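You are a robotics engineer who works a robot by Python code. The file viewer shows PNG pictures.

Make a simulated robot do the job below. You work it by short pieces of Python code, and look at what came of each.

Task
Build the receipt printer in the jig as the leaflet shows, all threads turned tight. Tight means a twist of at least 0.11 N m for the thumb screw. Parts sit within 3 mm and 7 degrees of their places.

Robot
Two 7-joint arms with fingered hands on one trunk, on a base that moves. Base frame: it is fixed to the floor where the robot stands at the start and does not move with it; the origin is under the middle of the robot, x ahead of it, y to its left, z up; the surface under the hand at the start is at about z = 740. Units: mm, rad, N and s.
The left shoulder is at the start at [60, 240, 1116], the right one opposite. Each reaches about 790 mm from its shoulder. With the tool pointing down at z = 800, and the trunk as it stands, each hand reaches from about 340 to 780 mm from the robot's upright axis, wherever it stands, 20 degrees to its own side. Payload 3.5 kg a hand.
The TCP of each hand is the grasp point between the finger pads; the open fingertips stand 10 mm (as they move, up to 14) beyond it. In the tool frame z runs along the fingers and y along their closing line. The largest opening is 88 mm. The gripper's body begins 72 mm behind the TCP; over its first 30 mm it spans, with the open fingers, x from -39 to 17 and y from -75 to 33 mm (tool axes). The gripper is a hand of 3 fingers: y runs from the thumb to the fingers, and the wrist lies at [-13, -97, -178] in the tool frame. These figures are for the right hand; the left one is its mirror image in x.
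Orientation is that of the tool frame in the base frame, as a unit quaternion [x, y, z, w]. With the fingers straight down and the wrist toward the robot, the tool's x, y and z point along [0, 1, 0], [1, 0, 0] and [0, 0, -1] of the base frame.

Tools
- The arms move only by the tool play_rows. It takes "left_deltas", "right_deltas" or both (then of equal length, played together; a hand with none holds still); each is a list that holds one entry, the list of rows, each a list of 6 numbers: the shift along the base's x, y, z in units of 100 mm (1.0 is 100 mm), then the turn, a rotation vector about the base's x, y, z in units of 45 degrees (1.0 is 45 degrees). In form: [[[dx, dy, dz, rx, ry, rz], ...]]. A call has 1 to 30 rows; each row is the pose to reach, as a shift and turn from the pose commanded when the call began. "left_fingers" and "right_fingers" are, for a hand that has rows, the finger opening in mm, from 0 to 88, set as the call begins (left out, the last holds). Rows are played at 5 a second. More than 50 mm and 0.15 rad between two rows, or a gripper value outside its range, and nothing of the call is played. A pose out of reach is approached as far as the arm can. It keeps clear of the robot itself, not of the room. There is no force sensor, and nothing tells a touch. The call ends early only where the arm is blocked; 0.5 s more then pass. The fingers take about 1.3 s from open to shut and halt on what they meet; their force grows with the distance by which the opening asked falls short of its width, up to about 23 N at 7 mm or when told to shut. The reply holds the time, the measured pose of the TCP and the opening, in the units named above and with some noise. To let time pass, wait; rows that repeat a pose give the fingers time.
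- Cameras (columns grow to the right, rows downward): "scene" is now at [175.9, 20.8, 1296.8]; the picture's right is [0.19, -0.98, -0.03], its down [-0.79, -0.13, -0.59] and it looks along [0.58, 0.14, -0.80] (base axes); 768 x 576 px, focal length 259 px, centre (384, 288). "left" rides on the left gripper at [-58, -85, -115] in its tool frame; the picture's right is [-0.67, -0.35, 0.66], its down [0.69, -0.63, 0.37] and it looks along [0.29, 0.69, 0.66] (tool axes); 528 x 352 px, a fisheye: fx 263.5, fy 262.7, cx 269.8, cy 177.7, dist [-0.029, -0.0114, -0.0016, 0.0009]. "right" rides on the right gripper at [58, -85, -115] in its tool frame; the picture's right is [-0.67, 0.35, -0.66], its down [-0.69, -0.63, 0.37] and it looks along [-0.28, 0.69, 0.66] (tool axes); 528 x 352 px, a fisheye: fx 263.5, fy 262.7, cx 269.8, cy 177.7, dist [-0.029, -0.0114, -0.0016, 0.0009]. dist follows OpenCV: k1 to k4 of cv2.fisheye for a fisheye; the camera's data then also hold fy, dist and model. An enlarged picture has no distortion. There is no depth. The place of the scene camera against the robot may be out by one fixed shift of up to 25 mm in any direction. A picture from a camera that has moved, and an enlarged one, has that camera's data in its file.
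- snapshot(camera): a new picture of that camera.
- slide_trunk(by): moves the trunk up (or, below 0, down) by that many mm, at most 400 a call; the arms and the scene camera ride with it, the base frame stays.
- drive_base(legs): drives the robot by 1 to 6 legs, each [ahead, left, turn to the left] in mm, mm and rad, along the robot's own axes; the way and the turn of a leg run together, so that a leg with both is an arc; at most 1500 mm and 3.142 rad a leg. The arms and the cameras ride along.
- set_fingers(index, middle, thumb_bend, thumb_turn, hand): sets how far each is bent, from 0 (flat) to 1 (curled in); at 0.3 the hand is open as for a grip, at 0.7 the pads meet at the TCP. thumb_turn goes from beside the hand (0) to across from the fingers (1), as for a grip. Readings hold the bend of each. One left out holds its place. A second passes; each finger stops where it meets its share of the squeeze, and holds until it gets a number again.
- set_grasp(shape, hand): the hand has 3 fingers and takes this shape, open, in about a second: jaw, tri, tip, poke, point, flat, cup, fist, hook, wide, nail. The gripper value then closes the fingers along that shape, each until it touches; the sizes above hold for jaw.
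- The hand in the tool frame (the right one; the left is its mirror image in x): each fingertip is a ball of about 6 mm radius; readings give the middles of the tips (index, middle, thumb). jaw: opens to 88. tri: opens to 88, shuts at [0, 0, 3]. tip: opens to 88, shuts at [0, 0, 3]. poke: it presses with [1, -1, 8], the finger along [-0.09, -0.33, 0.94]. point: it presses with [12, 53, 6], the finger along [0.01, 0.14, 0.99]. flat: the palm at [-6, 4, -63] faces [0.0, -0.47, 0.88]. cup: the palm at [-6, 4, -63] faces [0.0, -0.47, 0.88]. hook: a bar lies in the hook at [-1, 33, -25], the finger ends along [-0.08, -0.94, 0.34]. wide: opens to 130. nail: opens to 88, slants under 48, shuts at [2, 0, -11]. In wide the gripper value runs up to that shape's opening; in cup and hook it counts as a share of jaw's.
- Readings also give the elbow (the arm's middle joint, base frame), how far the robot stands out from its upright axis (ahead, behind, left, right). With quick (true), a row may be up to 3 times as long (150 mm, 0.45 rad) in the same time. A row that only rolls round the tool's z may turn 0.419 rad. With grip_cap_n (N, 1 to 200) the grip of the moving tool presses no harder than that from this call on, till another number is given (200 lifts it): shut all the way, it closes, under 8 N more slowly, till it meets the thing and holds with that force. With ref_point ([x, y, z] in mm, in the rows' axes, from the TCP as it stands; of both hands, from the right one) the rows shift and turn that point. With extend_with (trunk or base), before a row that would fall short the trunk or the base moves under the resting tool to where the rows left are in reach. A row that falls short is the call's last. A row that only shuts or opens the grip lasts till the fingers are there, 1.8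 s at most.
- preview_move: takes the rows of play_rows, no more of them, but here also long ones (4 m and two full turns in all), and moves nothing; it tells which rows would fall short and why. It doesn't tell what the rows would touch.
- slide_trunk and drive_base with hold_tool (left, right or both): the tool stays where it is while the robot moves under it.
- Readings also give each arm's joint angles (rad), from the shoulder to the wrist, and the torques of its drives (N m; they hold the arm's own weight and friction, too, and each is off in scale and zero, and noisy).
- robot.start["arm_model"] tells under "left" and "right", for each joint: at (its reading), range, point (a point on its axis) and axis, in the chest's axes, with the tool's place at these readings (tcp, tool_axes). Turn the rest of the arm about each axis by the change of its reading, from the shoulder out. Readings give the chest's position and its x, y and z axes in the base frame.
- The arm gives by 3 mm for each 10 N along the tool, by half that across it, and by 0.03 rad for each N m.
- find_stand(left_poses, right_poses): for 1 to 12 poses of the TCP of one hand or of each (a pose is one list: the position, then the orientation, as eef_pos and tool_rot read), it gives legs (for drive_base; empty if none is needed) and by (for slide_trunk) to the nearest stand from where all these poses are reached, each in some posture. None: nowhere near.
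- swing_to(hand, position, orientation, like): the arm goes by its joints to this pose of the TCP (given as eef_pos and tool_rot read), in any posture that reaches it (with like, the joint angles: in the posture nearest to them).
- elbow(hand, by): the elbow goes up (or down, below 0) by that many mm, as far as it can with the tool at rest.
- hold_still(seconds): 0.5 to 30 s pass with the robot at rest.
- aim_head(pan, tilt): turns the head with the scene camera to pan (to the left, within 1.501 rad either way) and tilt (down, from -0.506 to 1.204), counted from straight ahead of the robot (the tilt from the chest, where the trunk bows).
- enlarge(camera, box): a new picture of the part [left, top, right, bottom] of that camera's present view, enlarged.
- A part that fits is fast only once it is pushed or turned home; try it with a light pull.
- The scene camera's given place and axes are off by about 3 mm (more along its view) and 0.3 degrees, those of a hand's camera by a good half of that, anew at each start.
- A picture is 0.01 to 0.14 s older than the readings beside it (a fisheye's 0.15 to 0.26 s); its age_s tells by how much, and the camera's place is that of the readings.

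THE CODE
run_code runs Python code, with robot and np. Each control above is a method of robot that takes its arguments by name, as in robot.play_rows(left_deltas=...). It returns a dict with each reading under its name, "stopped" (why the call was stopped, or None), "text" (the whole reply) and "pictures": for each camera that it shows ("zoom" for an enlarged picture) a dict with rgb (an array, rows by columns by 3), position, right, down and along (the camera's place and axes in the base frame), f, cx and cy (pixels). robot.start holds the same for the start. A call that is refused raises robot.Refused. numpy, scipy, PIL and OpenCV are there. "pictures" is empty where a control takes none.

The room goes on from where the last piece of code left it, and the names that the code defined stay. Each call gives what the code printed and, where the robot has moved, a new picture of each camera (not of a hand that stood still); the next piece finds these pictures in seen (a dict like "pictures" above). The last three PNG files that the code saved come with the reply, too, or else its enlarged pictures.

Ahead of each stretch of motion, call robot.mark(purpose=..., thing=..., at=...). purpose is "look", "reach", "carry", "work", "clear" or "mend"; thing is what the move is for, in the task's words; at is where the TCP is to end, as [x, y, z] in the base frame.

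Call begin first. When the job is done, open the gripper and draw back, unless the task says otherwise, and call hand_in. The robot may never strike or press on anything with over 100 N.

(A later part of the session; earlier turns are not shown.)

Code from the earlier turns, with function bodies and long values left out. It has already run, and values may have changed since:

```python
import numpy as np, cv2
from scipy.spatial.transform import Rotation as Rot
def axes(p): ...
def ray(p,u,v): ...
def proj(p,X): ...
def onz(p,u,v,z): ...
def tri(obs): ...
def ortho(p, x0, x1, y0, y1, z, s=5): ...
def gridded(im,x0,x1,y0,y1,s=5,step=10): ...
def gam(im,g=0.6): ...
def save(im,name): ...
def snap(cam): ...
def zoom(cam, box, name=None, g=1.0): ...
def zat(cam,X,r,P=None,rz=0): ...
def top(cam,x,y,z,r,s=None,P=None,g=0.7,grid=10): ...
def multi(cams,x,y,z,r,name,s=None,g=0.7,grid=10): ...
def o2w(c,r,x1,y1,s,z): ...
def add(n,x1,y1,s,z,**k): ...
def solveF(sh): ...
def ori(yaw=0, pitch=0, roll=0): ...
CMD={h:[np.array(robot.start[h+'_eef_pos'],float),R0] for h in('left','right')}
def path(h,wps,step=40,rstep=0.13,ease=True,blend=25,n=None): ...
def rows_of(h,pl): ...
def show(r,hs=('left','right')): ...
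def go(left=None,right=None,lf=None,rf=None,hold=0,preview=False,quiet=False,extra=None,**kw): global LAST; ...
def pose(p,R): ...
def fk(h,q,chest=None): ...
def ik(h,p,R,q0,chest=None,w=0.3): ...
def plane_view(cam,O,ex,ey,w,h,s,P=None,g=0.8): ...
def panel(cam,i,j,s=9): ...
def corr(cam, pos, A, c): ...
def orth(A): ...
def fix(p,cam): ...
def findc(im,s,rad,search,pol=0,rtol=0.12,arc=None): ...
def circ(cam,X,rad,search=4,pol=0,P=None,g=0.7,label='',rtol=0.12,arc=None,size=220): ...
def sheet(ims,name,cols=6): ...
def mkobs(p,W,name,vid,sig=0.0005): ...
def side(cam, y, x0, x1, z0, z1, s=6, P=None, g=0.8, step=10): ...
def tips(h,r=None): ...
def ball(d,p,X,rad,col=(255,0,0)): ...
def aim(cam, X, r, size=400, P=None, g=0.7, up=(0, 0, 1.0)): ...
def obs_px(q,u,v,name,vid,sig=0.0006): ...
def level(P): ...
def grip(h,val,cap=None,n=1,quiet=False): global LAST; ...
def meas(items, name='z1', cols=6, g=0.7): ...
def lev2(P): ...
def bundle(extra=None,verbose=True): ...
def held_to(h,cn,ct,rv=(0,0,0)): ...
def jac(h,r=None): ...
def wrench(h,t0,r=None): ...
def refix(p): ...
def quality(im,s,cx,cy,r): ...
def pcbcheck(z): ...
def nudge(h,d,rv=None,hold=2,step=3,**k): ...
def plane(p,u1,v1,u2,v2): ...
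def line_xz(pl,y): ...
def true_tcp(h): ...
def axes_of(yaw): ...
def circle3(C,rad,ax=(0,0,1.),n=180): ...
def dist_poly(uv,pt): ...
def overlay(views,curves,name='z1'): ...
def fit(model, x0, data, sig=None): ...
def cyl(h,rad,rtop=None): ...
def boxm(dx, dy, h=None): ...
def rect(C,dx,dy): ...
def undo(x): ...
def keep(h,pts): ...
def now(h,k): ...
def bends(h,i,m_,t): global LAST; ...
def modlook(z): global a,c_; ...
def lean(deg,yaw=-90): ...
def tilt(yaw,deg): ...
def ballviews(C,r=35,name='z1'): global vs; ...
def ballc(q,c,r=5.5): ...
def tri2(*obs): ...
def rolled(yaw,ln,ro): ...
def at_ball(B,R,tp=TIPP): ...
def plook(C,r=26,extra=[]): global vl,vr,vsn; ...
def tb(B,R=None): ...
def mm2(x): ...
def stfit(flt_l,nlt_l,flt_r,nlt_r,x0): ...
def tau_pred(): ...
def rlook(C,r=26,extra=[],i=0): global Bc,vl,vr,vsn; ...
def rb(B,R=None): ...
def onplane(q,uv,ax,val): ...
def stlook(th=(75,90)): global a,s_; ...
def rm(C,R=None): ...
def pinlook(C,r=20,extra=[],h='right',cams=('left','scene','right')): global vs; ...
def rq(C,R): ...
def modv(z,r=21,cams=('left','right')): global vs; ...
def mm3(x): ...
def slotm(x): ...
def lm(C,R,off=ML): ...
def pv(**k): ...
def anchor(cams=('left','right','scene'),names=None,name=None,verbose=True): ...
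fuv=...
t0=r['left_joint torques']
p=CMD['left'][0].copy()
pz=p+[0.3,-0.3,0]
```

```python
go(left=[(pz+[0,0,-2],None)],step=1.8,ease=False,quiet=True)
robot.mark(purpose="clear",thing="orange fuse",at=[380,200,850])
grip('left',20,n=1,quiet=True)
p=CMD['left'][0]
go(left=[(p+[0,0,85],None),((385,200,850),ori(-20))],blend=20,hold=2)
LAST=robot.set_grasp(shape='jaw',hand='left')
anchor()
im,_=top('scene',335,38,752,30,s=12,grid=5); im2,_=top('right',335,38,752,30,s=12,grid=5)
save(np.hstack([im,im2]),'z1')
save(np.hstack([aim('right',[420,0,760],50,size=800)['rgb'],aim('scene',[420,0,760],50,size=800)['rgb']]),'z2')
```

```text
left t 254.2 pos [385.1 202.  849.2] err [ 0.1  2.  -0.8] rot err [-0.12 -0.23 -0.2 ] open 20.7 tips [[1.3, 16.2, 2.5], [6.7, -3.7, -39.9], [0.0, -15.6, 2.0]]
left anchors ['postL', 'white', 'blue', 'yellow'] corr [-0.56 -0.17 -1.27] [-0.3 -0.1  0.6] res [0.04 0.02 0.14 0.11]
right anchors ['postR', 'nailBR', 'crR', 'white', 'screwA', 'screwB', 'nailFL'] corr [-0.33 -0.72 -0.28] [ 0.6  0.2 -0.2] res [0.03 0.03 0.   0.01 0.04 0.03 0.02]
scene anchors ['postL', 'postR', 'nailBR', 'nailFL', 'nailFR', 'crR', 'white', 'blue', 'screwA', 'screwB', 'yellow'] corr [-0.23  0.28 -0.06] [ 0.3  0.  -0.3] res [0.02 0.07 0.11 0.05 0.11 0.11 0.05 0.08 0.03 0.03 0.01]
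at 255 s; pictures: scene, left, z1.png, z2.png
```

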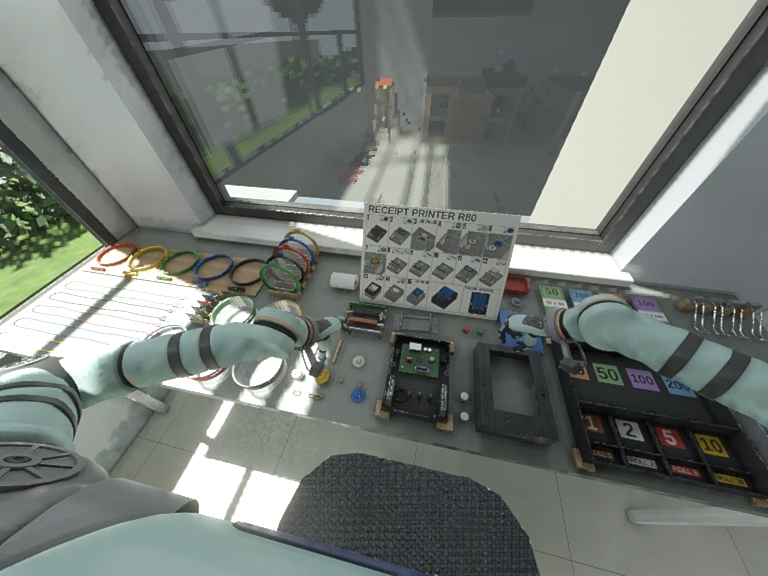

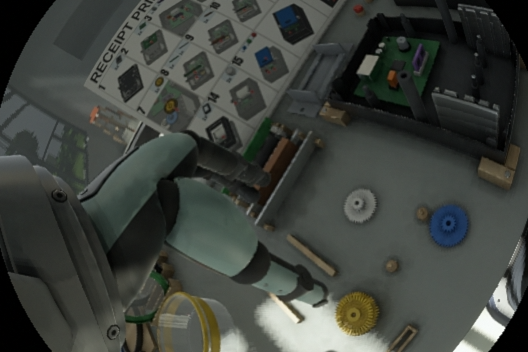

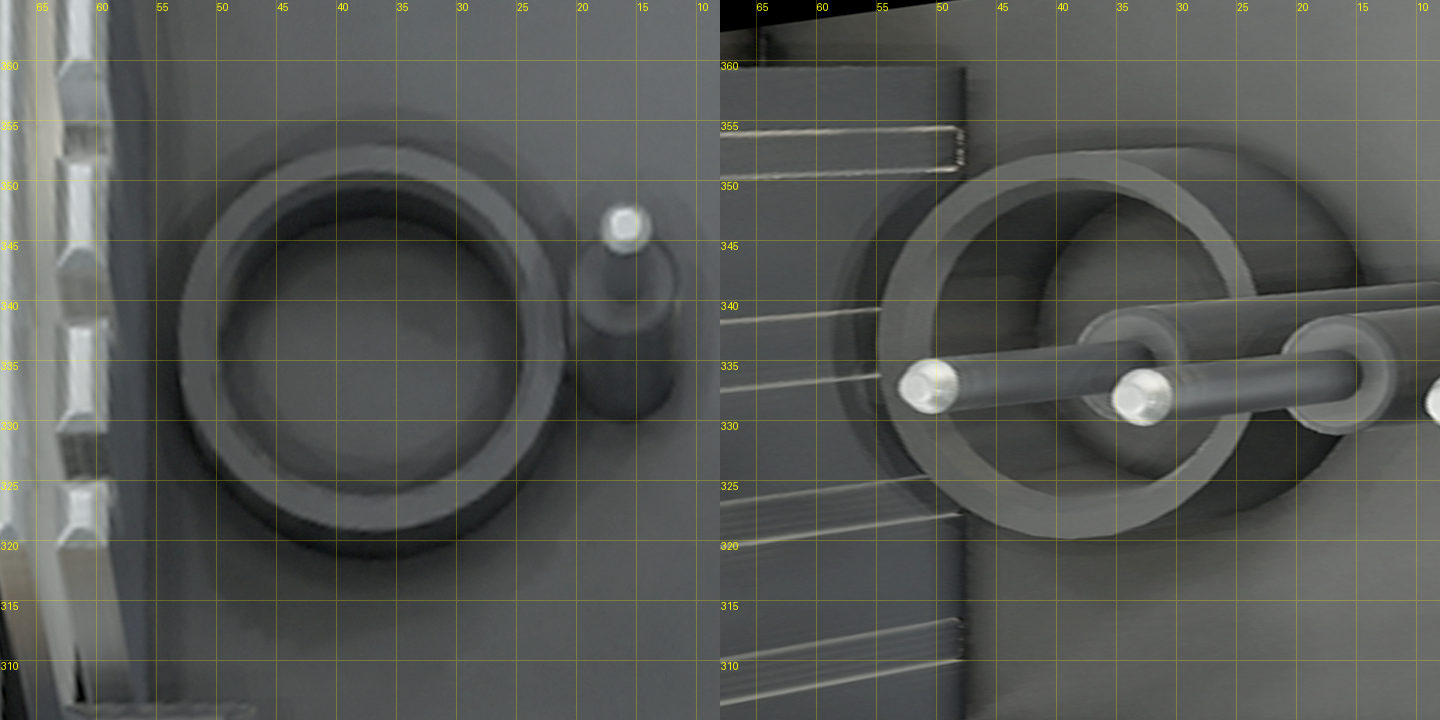

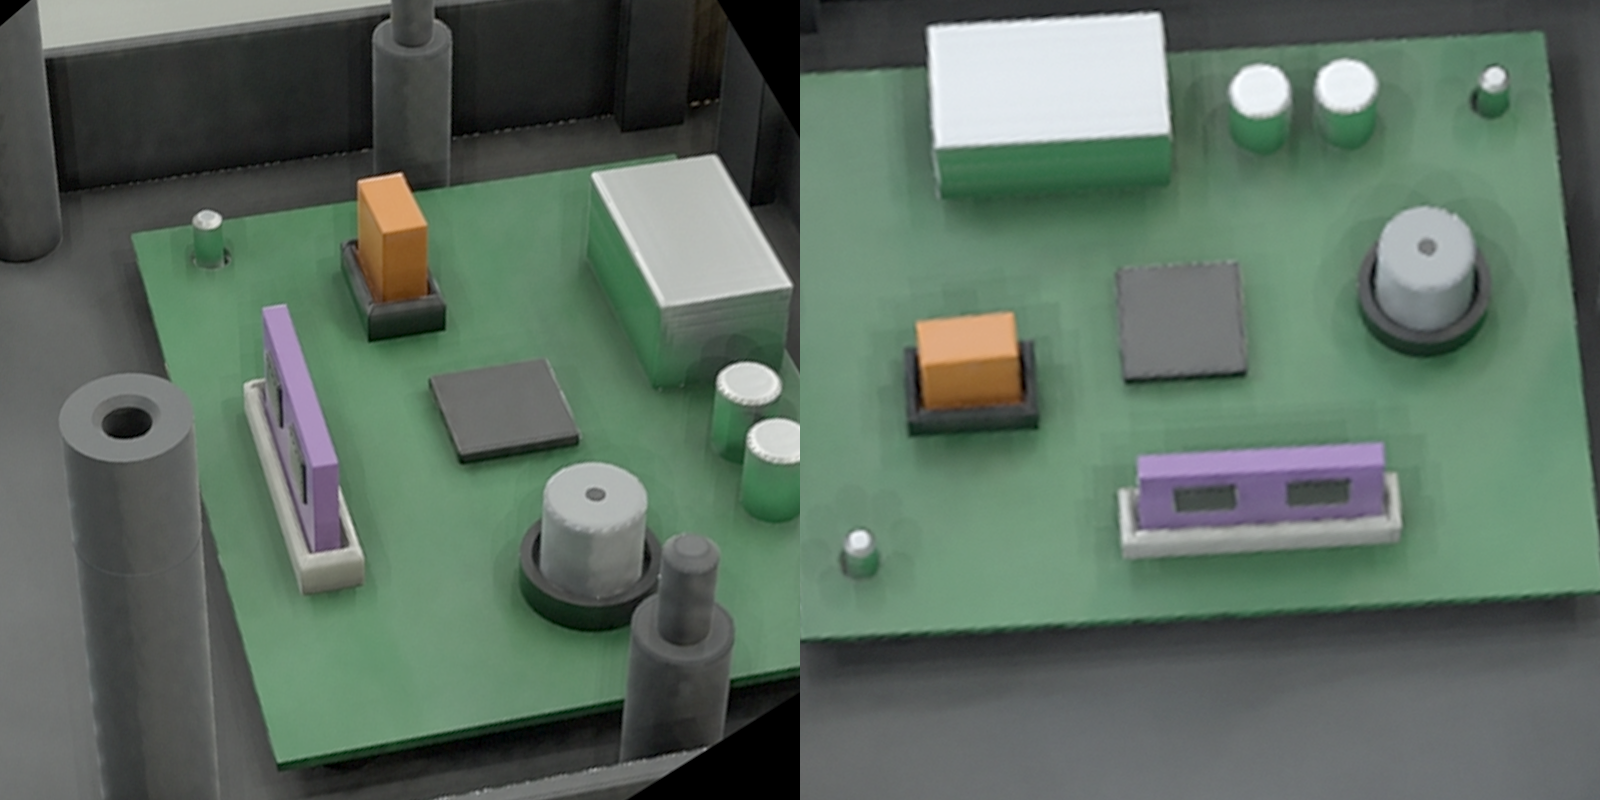

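```python
MRING=np.array([336.5,37.0,753.4])
RM=ori(0,0,4); print(RM.apply([0,0,-1]))
JC=np.array([1.8,1.0,3.0])   # where a round part's axis passes, at the height of the tip centres
def lj(C,R,off=JC): return at_ball(np.array(C,float),R,off)
W=[lj((342,295,820),RM),lj((337.6,304.1,780),RM)]
robot.mark(purpose="reach",thing="motor",at=[337,302,758])
if pv(left=W+[lj((337.6,304.1,755),RM)]):
    go(left=W,lf=40,hold=3,blend=15)
    anchor(('left','scene'))
    vs=[aim(c,[337.6,304.1,762],30,size=800) for c in ('left','scene')]
    overlay(vs,[(circle3(np.array([337.6,304.1,760.2]),12.2),'red'),(circle3(np.array([337.6,304.1,740.2]),12.2),'red')])
```

```text
[ 0.         -0.06975647  0.99756405]
every row is in reach
left t 257.9 pos [337.5 300.7 782.9] err [ 0.9 -1.4  0. ] rot err [-0.03 -0.25  0.07] open 39.7 tips [[-5.1, 25.8, 3.8], [9.1, 25.7, 3.3], [-0.4, -26.5, 2.6]]
left anchors ['white', 'blue', 'yellow'] corr [-1.36 -0.39 -0.33] [-0.6  0.2  0.1] res [0.12 0.12 0.08]
scene anchors ['postL', 'postR', 'nailBR', 'nailFL', 'nailFR', 'crR', 'white', 'blue', 'screwA', 'screwB', 'yellow'] corr [-0.23  0.27 -0.11] [ 0.2 -0.  -0.4] res [0.01 0.07 0.12 0.02 0.13 0.1  0.06 0.08 0.04 0.05 0.02]
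at 258 s; pictures: scene, left, z1.png
```

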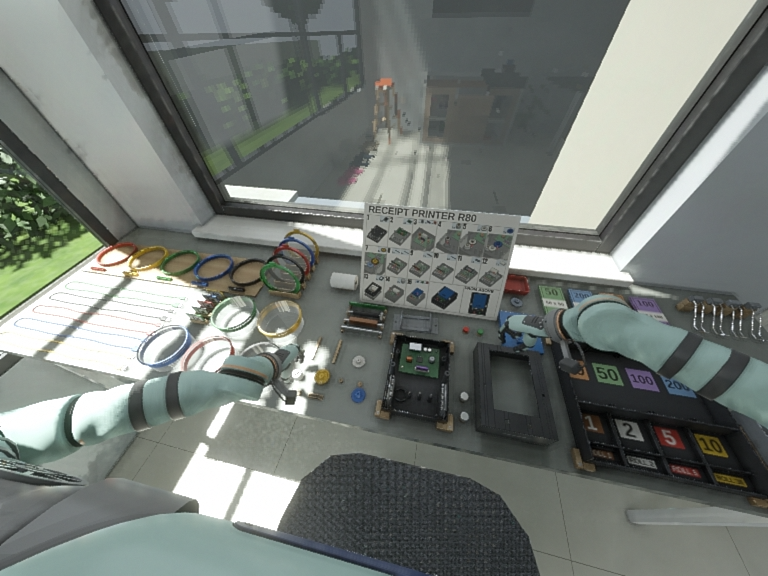

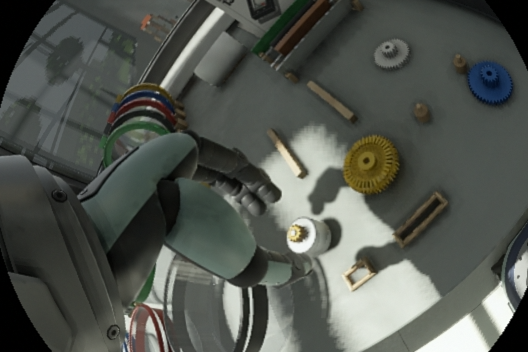

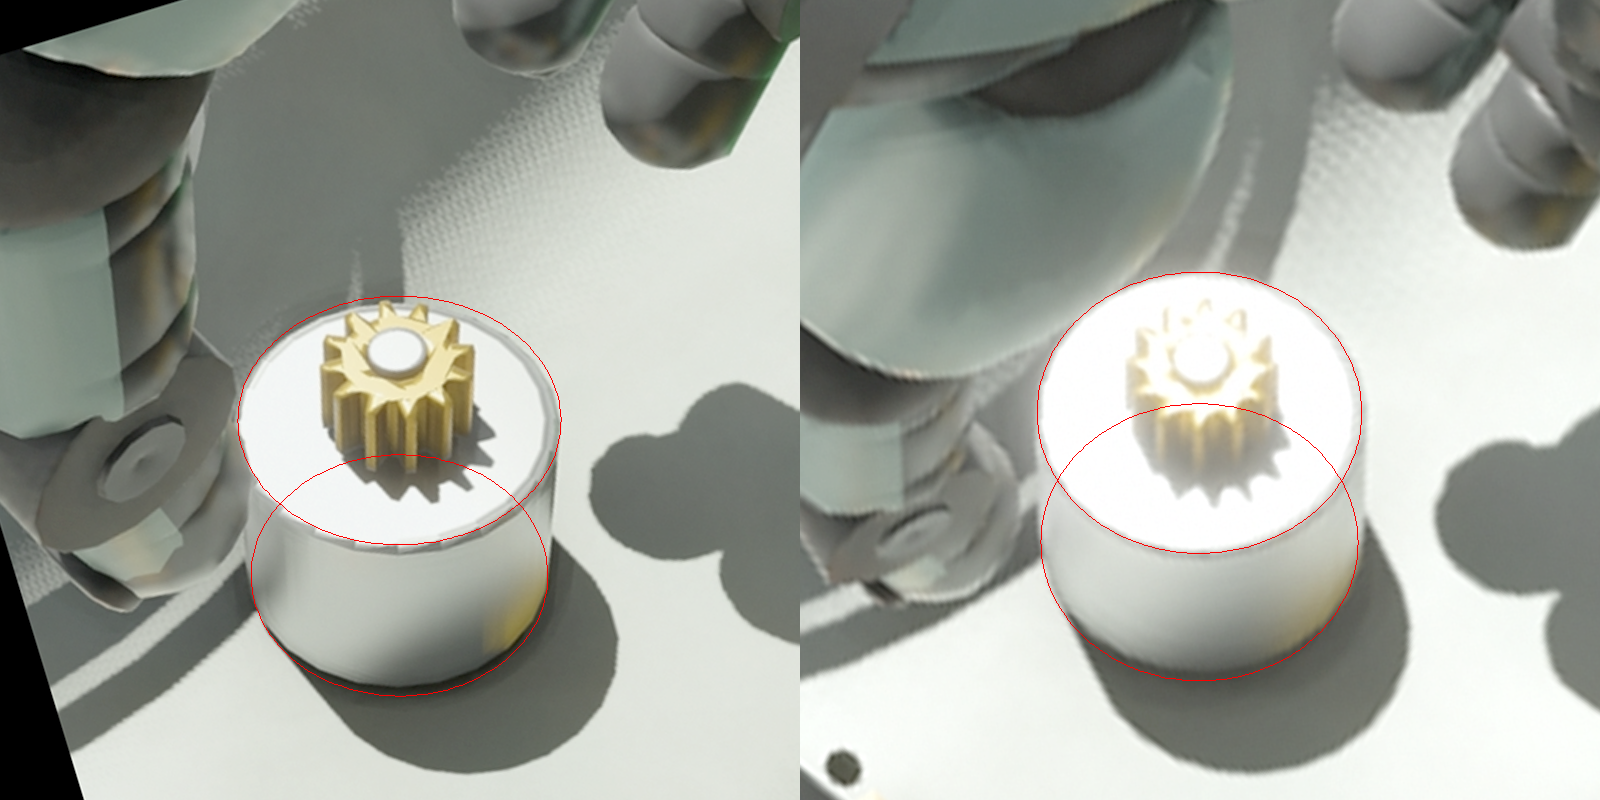

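```python
e=true_tcp('left')-CMD['left'][0]; print(e)
G=lj(np.array([337.6,304.1,755.6])-0.6*e,RM)
go(left=[G],step=8,hold=0,quiet=True)
grip('left',0,cap=8,n=2)
robot.mark(purpose="carry",thing="motor",at=[335,35,778])
D=MRING+[0,0,3.5]-np.array([337.6,304.1,740.2])
H=G[0]+D
W=[(G[0]+[0,0,50],None),((345,170,850),None),((H[0],H[1]+2,848),None),(H+[0,-1,25],None),(H,None)]
if pv(left=W):
    go(left=W,blend=14,hold=3)
    def motv(z,r=24):
        global vs
        anchor(('left','right','scene'),verbose=False)
        vs=[aim(c,MRING+[0,0,12],r,size=620,g=0.6) for c in ('left','right','scene')]
        overlay(vs,[(circle3(np.array([*MRING[:2],z]),12.2),'red'),(circle3(np.array([*MRING[:2],z+19.7]),12.2),'red'),(circle3(MRING,16),'yellow')])
    motv(756.9)
```

```text
[ 1.30761633 -0.89677661  1.28917907]
left t 261.0 pos [336.6 302.5 758.4] err [ 0.8 -0.1  0.7] rot err [-0.03 -0.25  0.07] open 15.1 tips [[-5.0, 12.4, 4.1], [8.8, 14.1, 4.3], [-0.4, -16.5, 3.9]]
every row is in reach
left t 264.1 pos [331.2  36.4 773.3] err [-3.5  0.9 -1.1] rot err [-0.03 -0.25  0.07] open 14.6 tips [[-5.0, 12.4, 4.1], [10.0, 14.4, 4.4], [-1.7, -17.2, 2.0]]
at 264 s; pictures: scene, left, z1.png
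```

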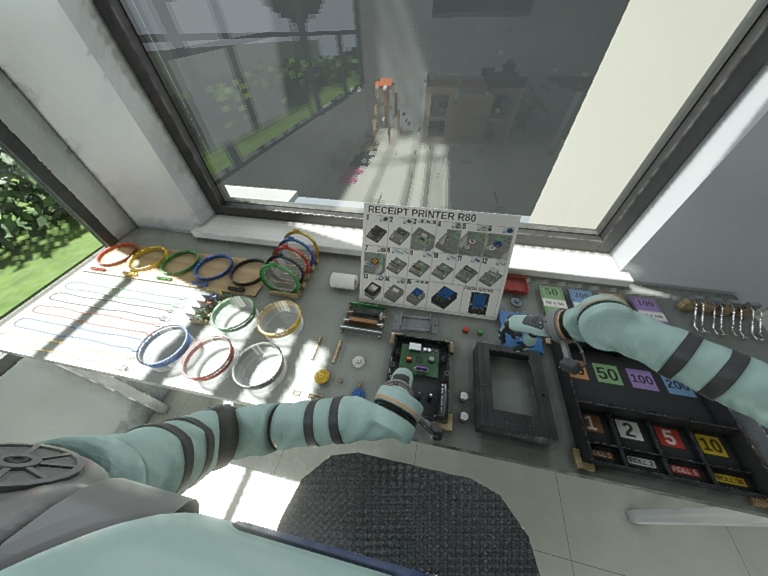

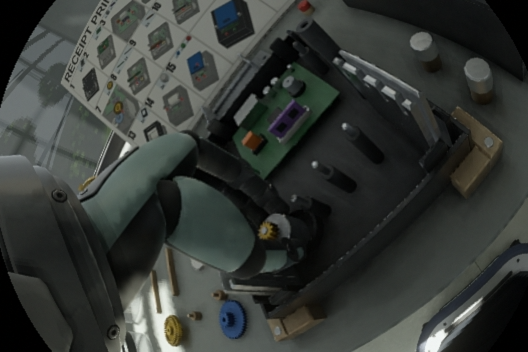

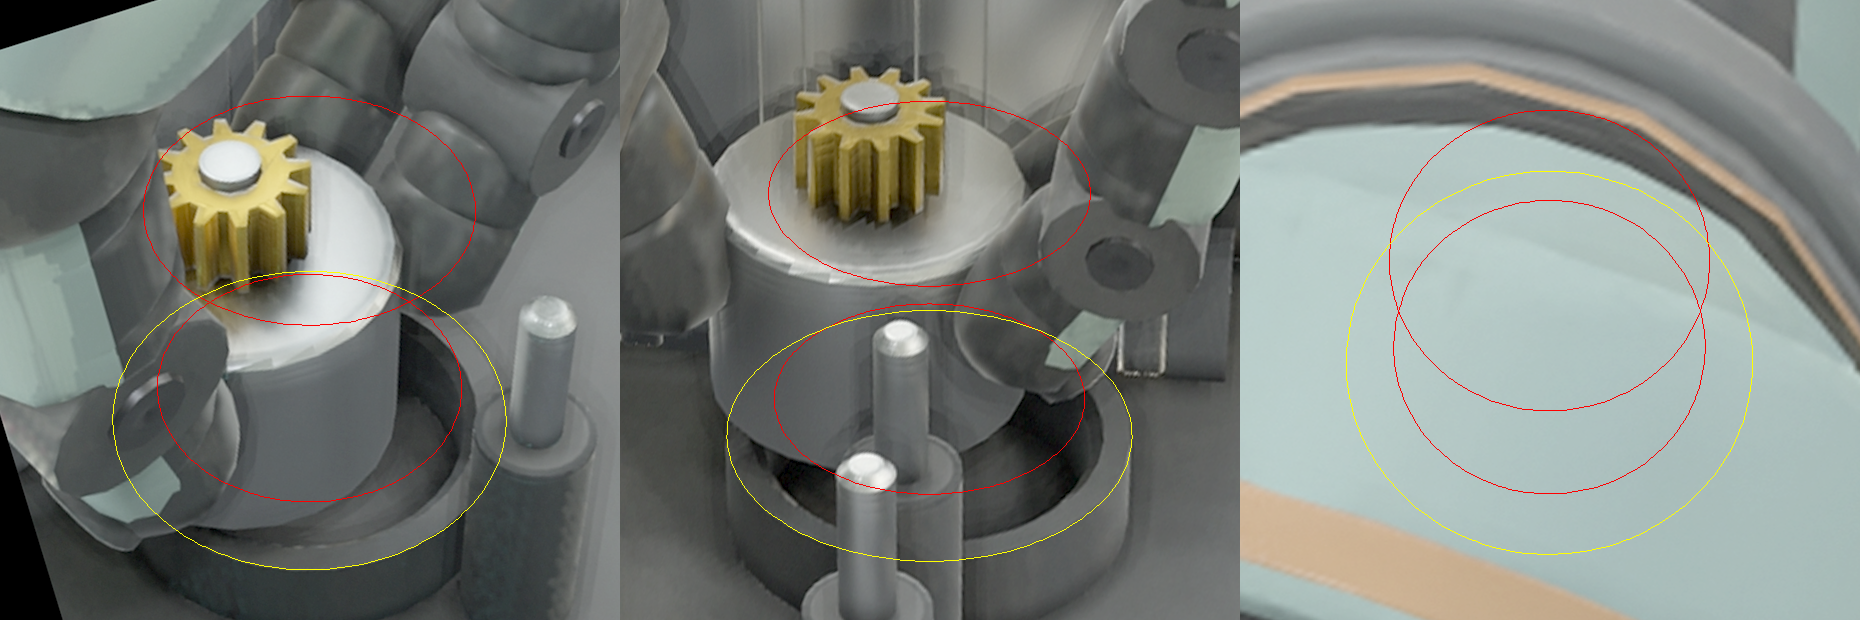

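```python
L_,R_,_=vs
print('shaft',tri2((L_,(230,160)),(R_,(870-620,96))))
print(LAST['left_joint angles'],LAST['left_joint torques'],LAST['left_elbow'],LAST['chest position'],true_tcp('left'),CMD['left'][0])
save(np.hstack([aim('right',[350,50,800],55,size=800,g=0.6)['rgb'],aim('left',[360,55,800],45,size=800,g=0.6)['rgb']]),'z1')
```

```text
shaft (array([331.63545727,  40.37877277, 782.67908905]), np.float64(0.0263421633293255))
[0.415, 0.356, -1.138, 1.967, 0.45, -1.981, 1.887] [6.1, -0.75, 2.84, 4.99, -0.33, -0.23, 0.07] [153.2, 311.4, 930.0] [-1.8, -0.9, 1203.8] [329.82342768  35.40565294 774.2345936 ] [334.7154302   35.53318126 774.39362306]
at 264 s; pictures: z1.png
```

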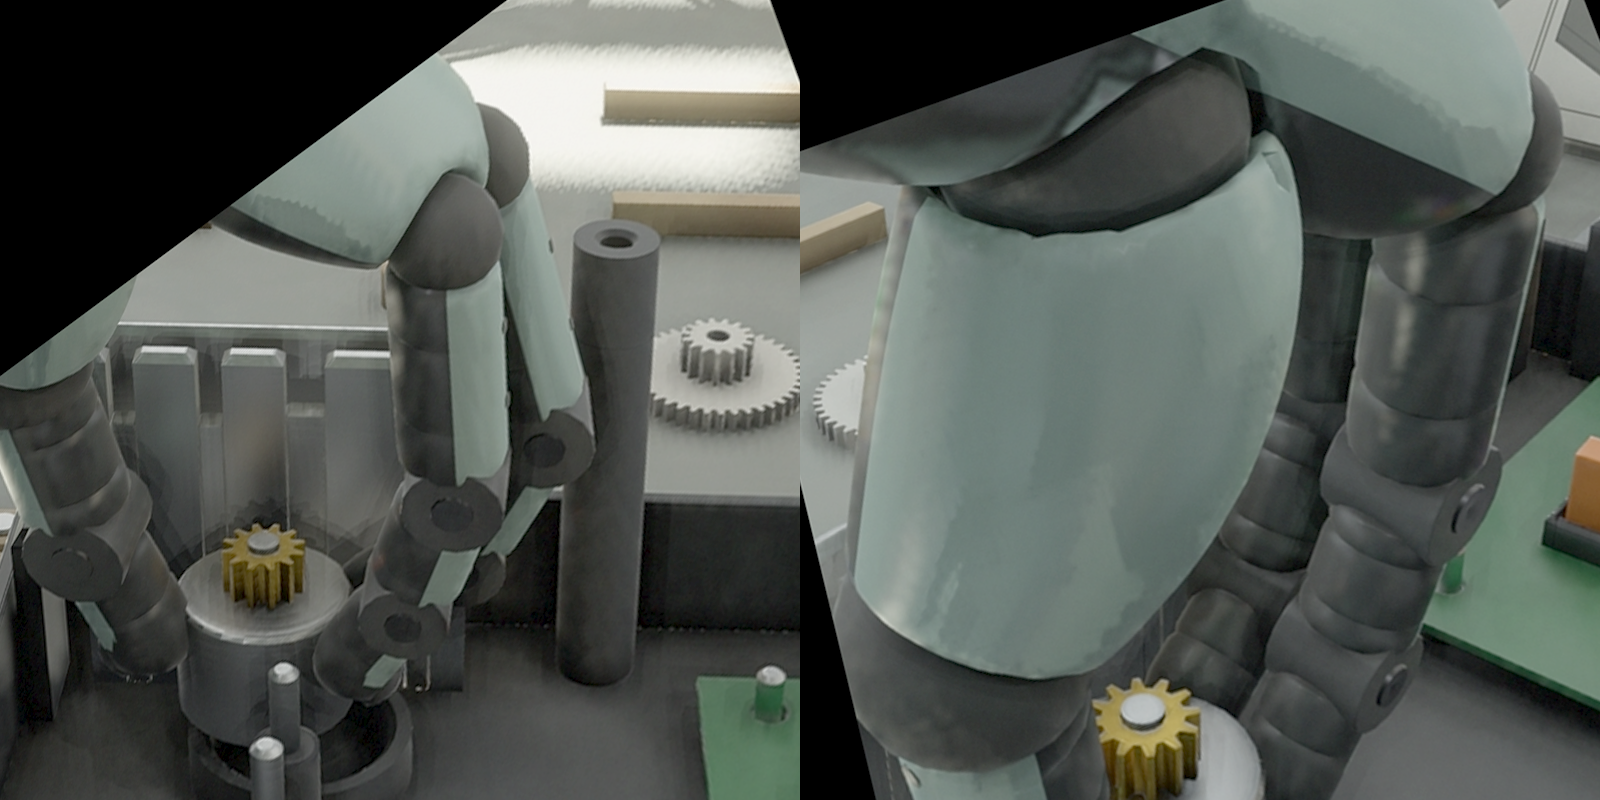

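```python
anchor(('left','right'))
C=np.array([334,38.5,765.])
L_=aim('left',C,23,size=900,g=0.55); R_=aim('right',C,23,size=900,g=0.55)
def motm(x):
    R=Rot.from_rotvec(np.radians([x[3],x[4],0])); t=np.linspace(0,2*np.pi,120); c=np.stack([np.cos(t),np.sin(t),0*t],1); o=np.array(x[:3])
    return dict(top=o+R.apply(12.2*c+[0,0,19.3]),bot=o+R.apply(12.2*c+[0,0,0.8]),shaft=o+R.apply([0,0,28.2]))
def show_m(x):
    M=motm(x); overlay([L_,R_],[(M['top'],'red'),(M['bot'],'red'),(np.array([M['shaft'],x[:3]]),'red'),(circle3(MRING,16),'yellow'),(circle3(MRING-[0,0,8.2],16),'yellow')])
show_m([331.6,38,754.6,-5,0])
```

```text
left anchors ['postR', 'nailFL', 'nailFR', 'crR', 'blue', 'screwA', 'screwB', 'yellow'] corr [ 0.58 -0.08 -1.9 ] [ 0.4 -0.7  1.4] res [0.01 0.13 0.12 0.06 0.14 0.04 0.09 0.01]
right anchors ['postR', 'nailBR', 'nailFL', 'nailFR', 'crR', 'white', 'screwA', 'screwB'] corr [-1.38 -0.53 -0.61] [0.4 0.1 0.1] res [0.13 0.06 0.09 0.11 0.05 0.04 0.07 0.22]
at 264 s; pictures: z1.png
```

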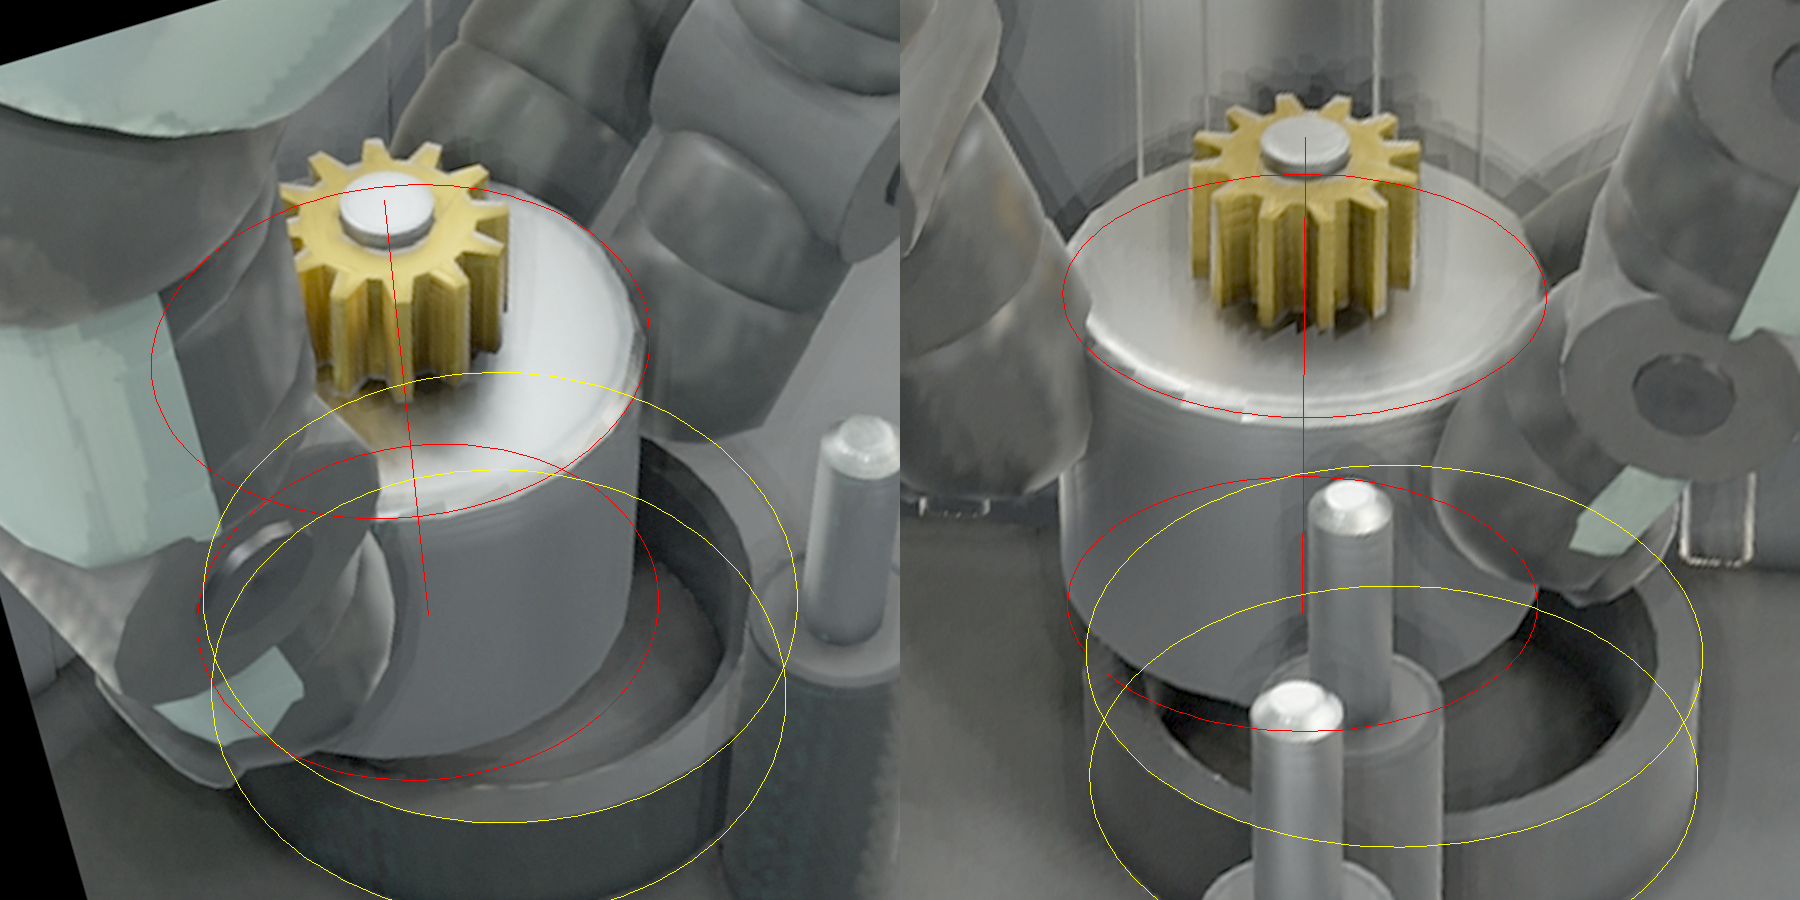

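```python
nudge('left',(4.2,-2.9,0.6),hold=3,step=1.8); t0=LAST['left_joint torques']
def mlook(x):
    global L_,R_
    anchor(('left','right'),verbose=False); C=np.array([336.5,37,763.])
    L_=aim('left',C,23,size=900,g=0.55); R_=aim('right',C,23,size=900,g=0.55); show_m(x)
mlook([336.5,37,755.2,0,0])
```

```text
left t 265.8 pos [337.6  30.6 774.9] err [-1.3 -2.  -0.1] rot err [-0.03 -0.25  0.07] open 14.7 tips [[-5.0, 12.4, 4.1], [8.9, 14.4, 4.4], [-1.7, -17.2, 2.0]]
   torques [6.32, -1.15, 2.89, 4.62, -0.39, -0.24, 0.1]
at 266 s; pictures: scene, left, z1.png
```

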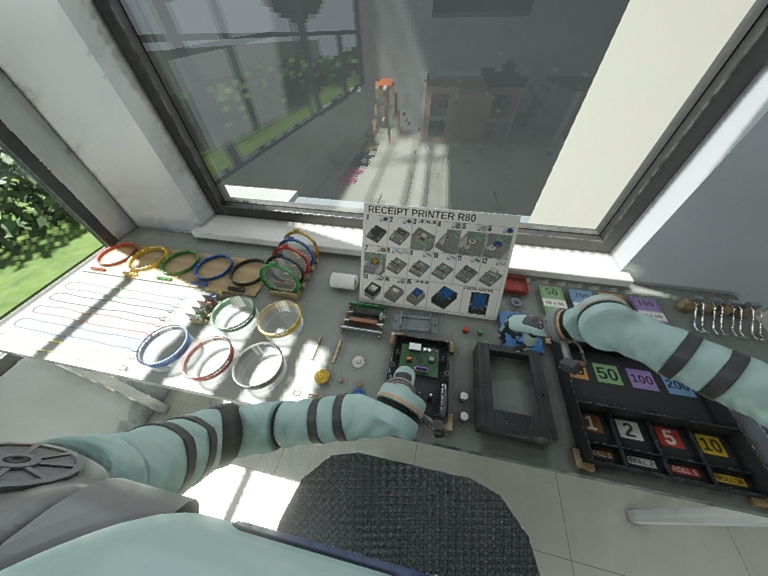

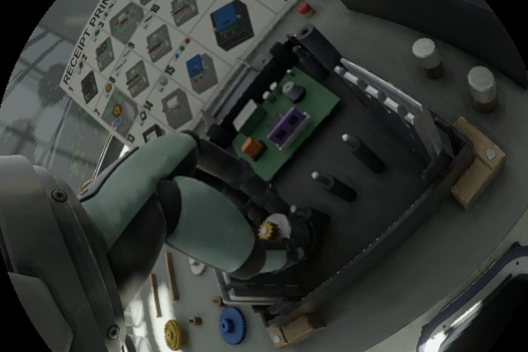

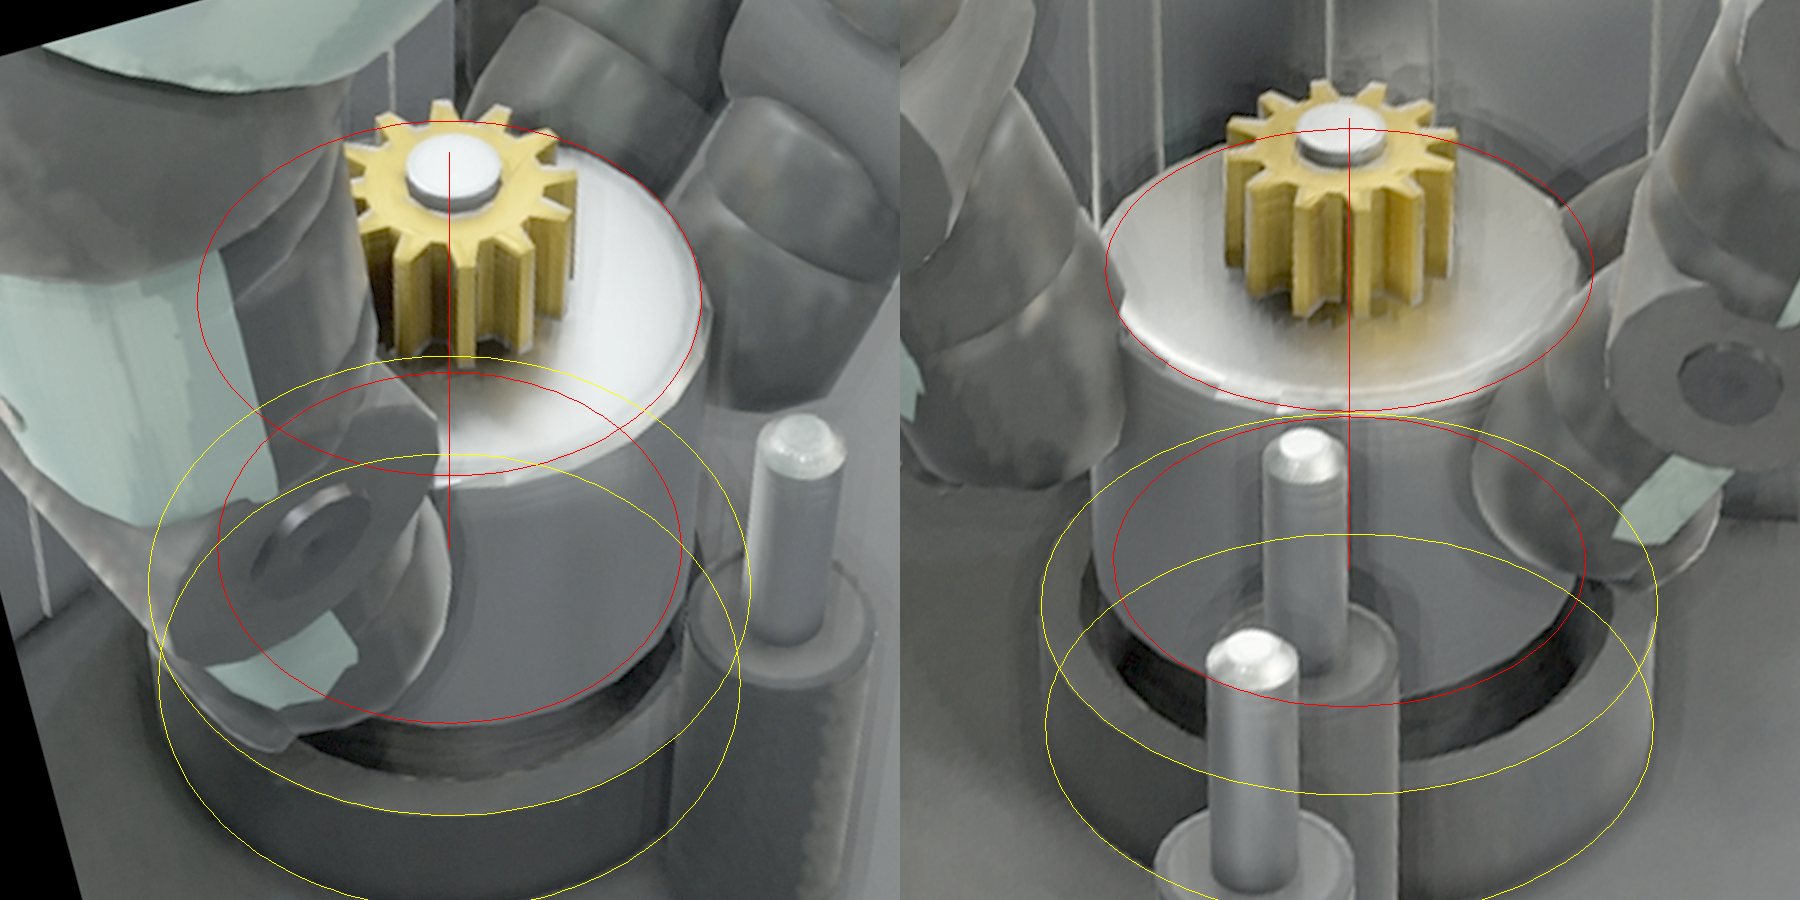

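```python
print(tri2((L_,(453,166)),(R_,(441,128))))
p=CMD['left'][0].copy()
robot.mark(purpose="work",thing="motor",at=list((p+[0.3,0.4,-13]).round()))
r=go(left=[(p+[0.3,0.4,-1],None),(p+[0.3,0.4,-13.5],None)],step=2,blend=0,ease=False,hold=3); print(wrench('left',t0))
mlook([336.5,37,745.2,0,0])
```

```text
(array([336.12233269,  36.46692031, 783.15236202]), np.float64(0.017718307356840133))
left t 267.9 pos [338.4  32.2 764.5] err [-0.8 -0.8  3. ] rot err [-0.11 -0.16  0.08] open 15.1 tips [[-5.0, 12.4, 4.1], [8.8, 13.2, 3.0], [-1.7, -17.2, 2.0]]
(array([-1.52,  1.61,  6.77, -0.5 , -0.22, -0.22]), array([-0.4, -0.9,  6.5]))
at 268 s; pictures: scene, left, z1.png
```

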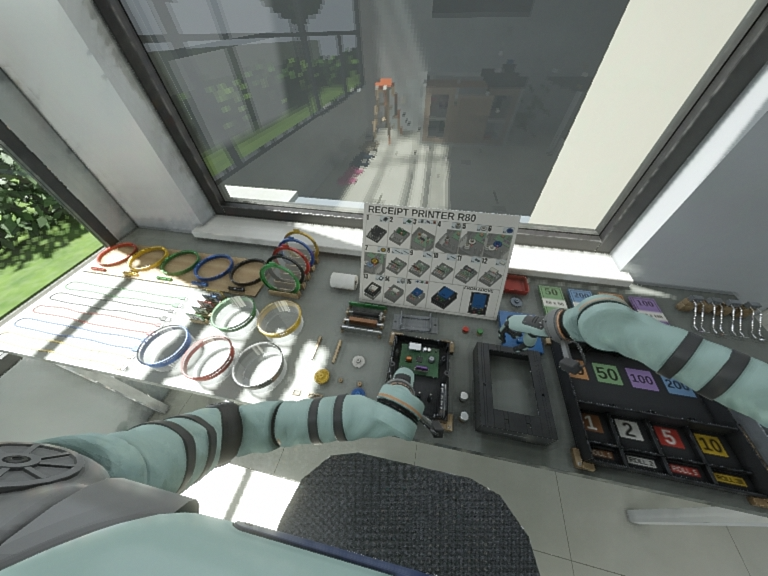

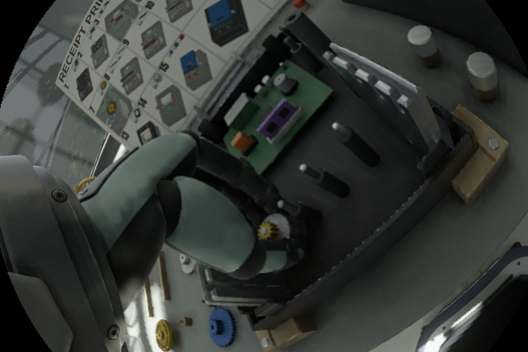

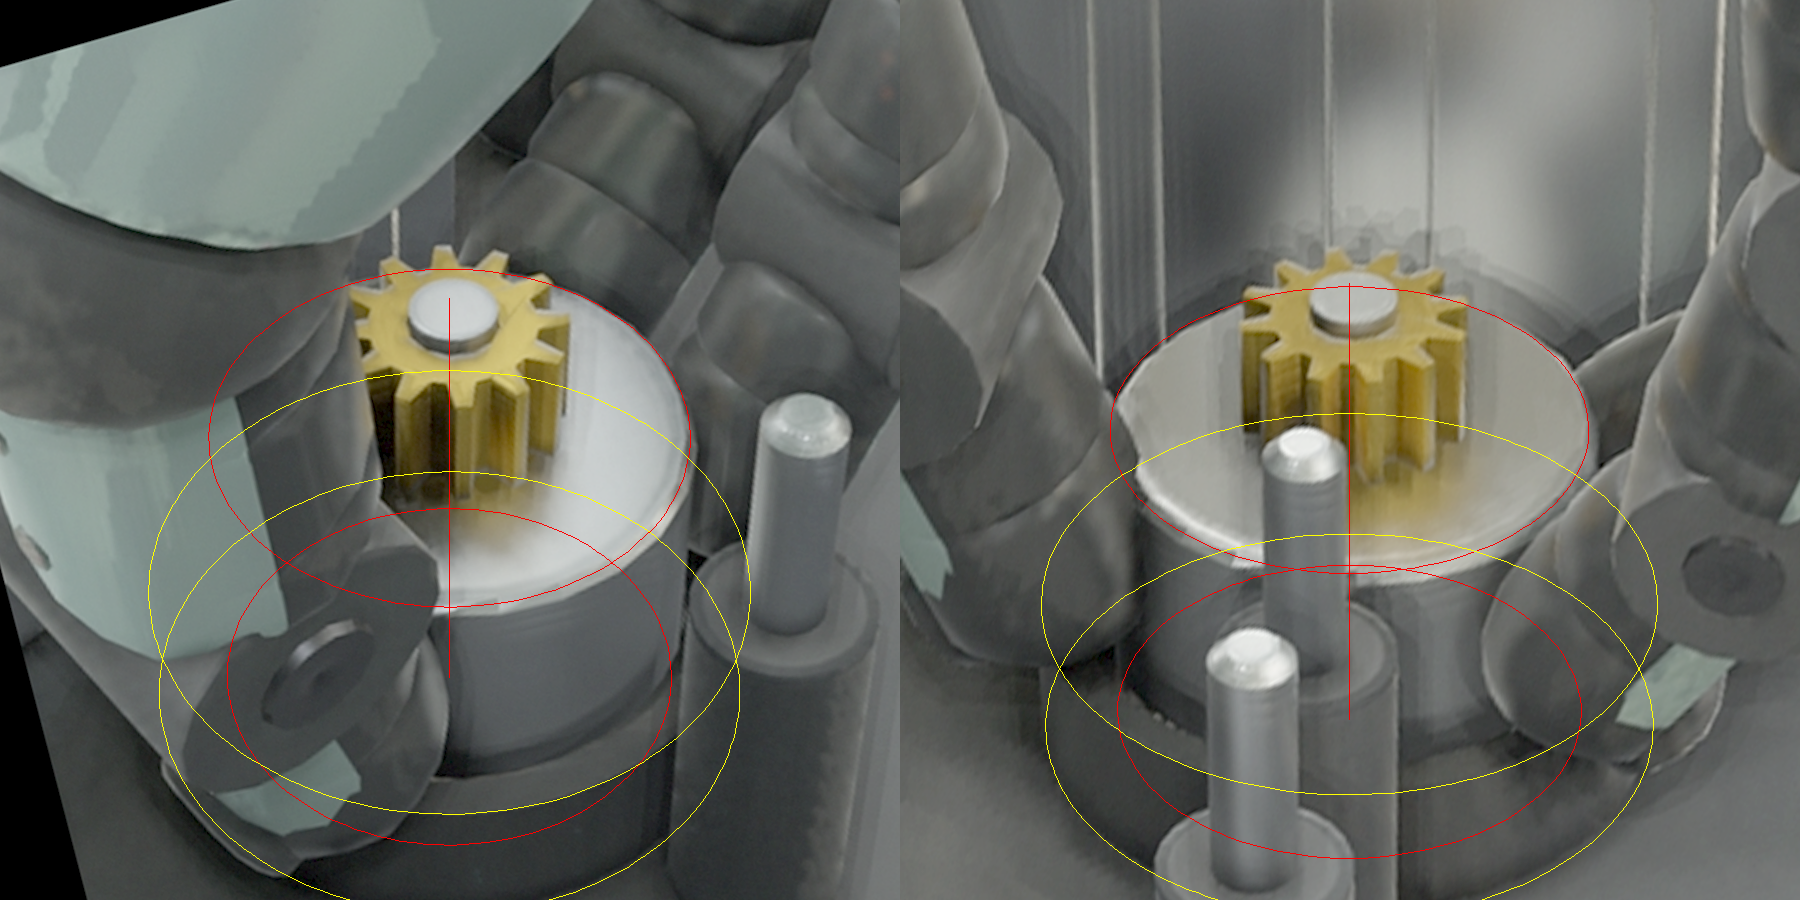

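```python
z0=tri2((L_,(453,312)),(R_,(454,296)))[0]; print(z0)
p=CMD['left'][0].copy()
r=go(left=[(p+[0,0,-3],None)],step=1.5,ease=False,hold=1,quiet=True); print(wrench('left',t0)[1])
r=go(left=[(p+[0,0,5.5],None)],step=2.2,ease=False,hold=3); print(wrench('left',t0)[1])
mlook([336.6,36.8,744.8,0,0])
```

```text
[336.67786284  36.95371795 772.55871032]
[ 0.3 -2.  10.5]
left t 270.1 pos [337.9  32.7 767.2] err [-1.3 -0.3  0.2] rot err [0.05 0.16 0.09] open 14.8 tips [[-4.4, 11.7, 4.8], [8.8, 13.2, 3.0], [-0.5, -17.5, 2.9]]
[ 0.5 -2.  -1.6]
at 270 s; pictures: scene, left, z1.png
```

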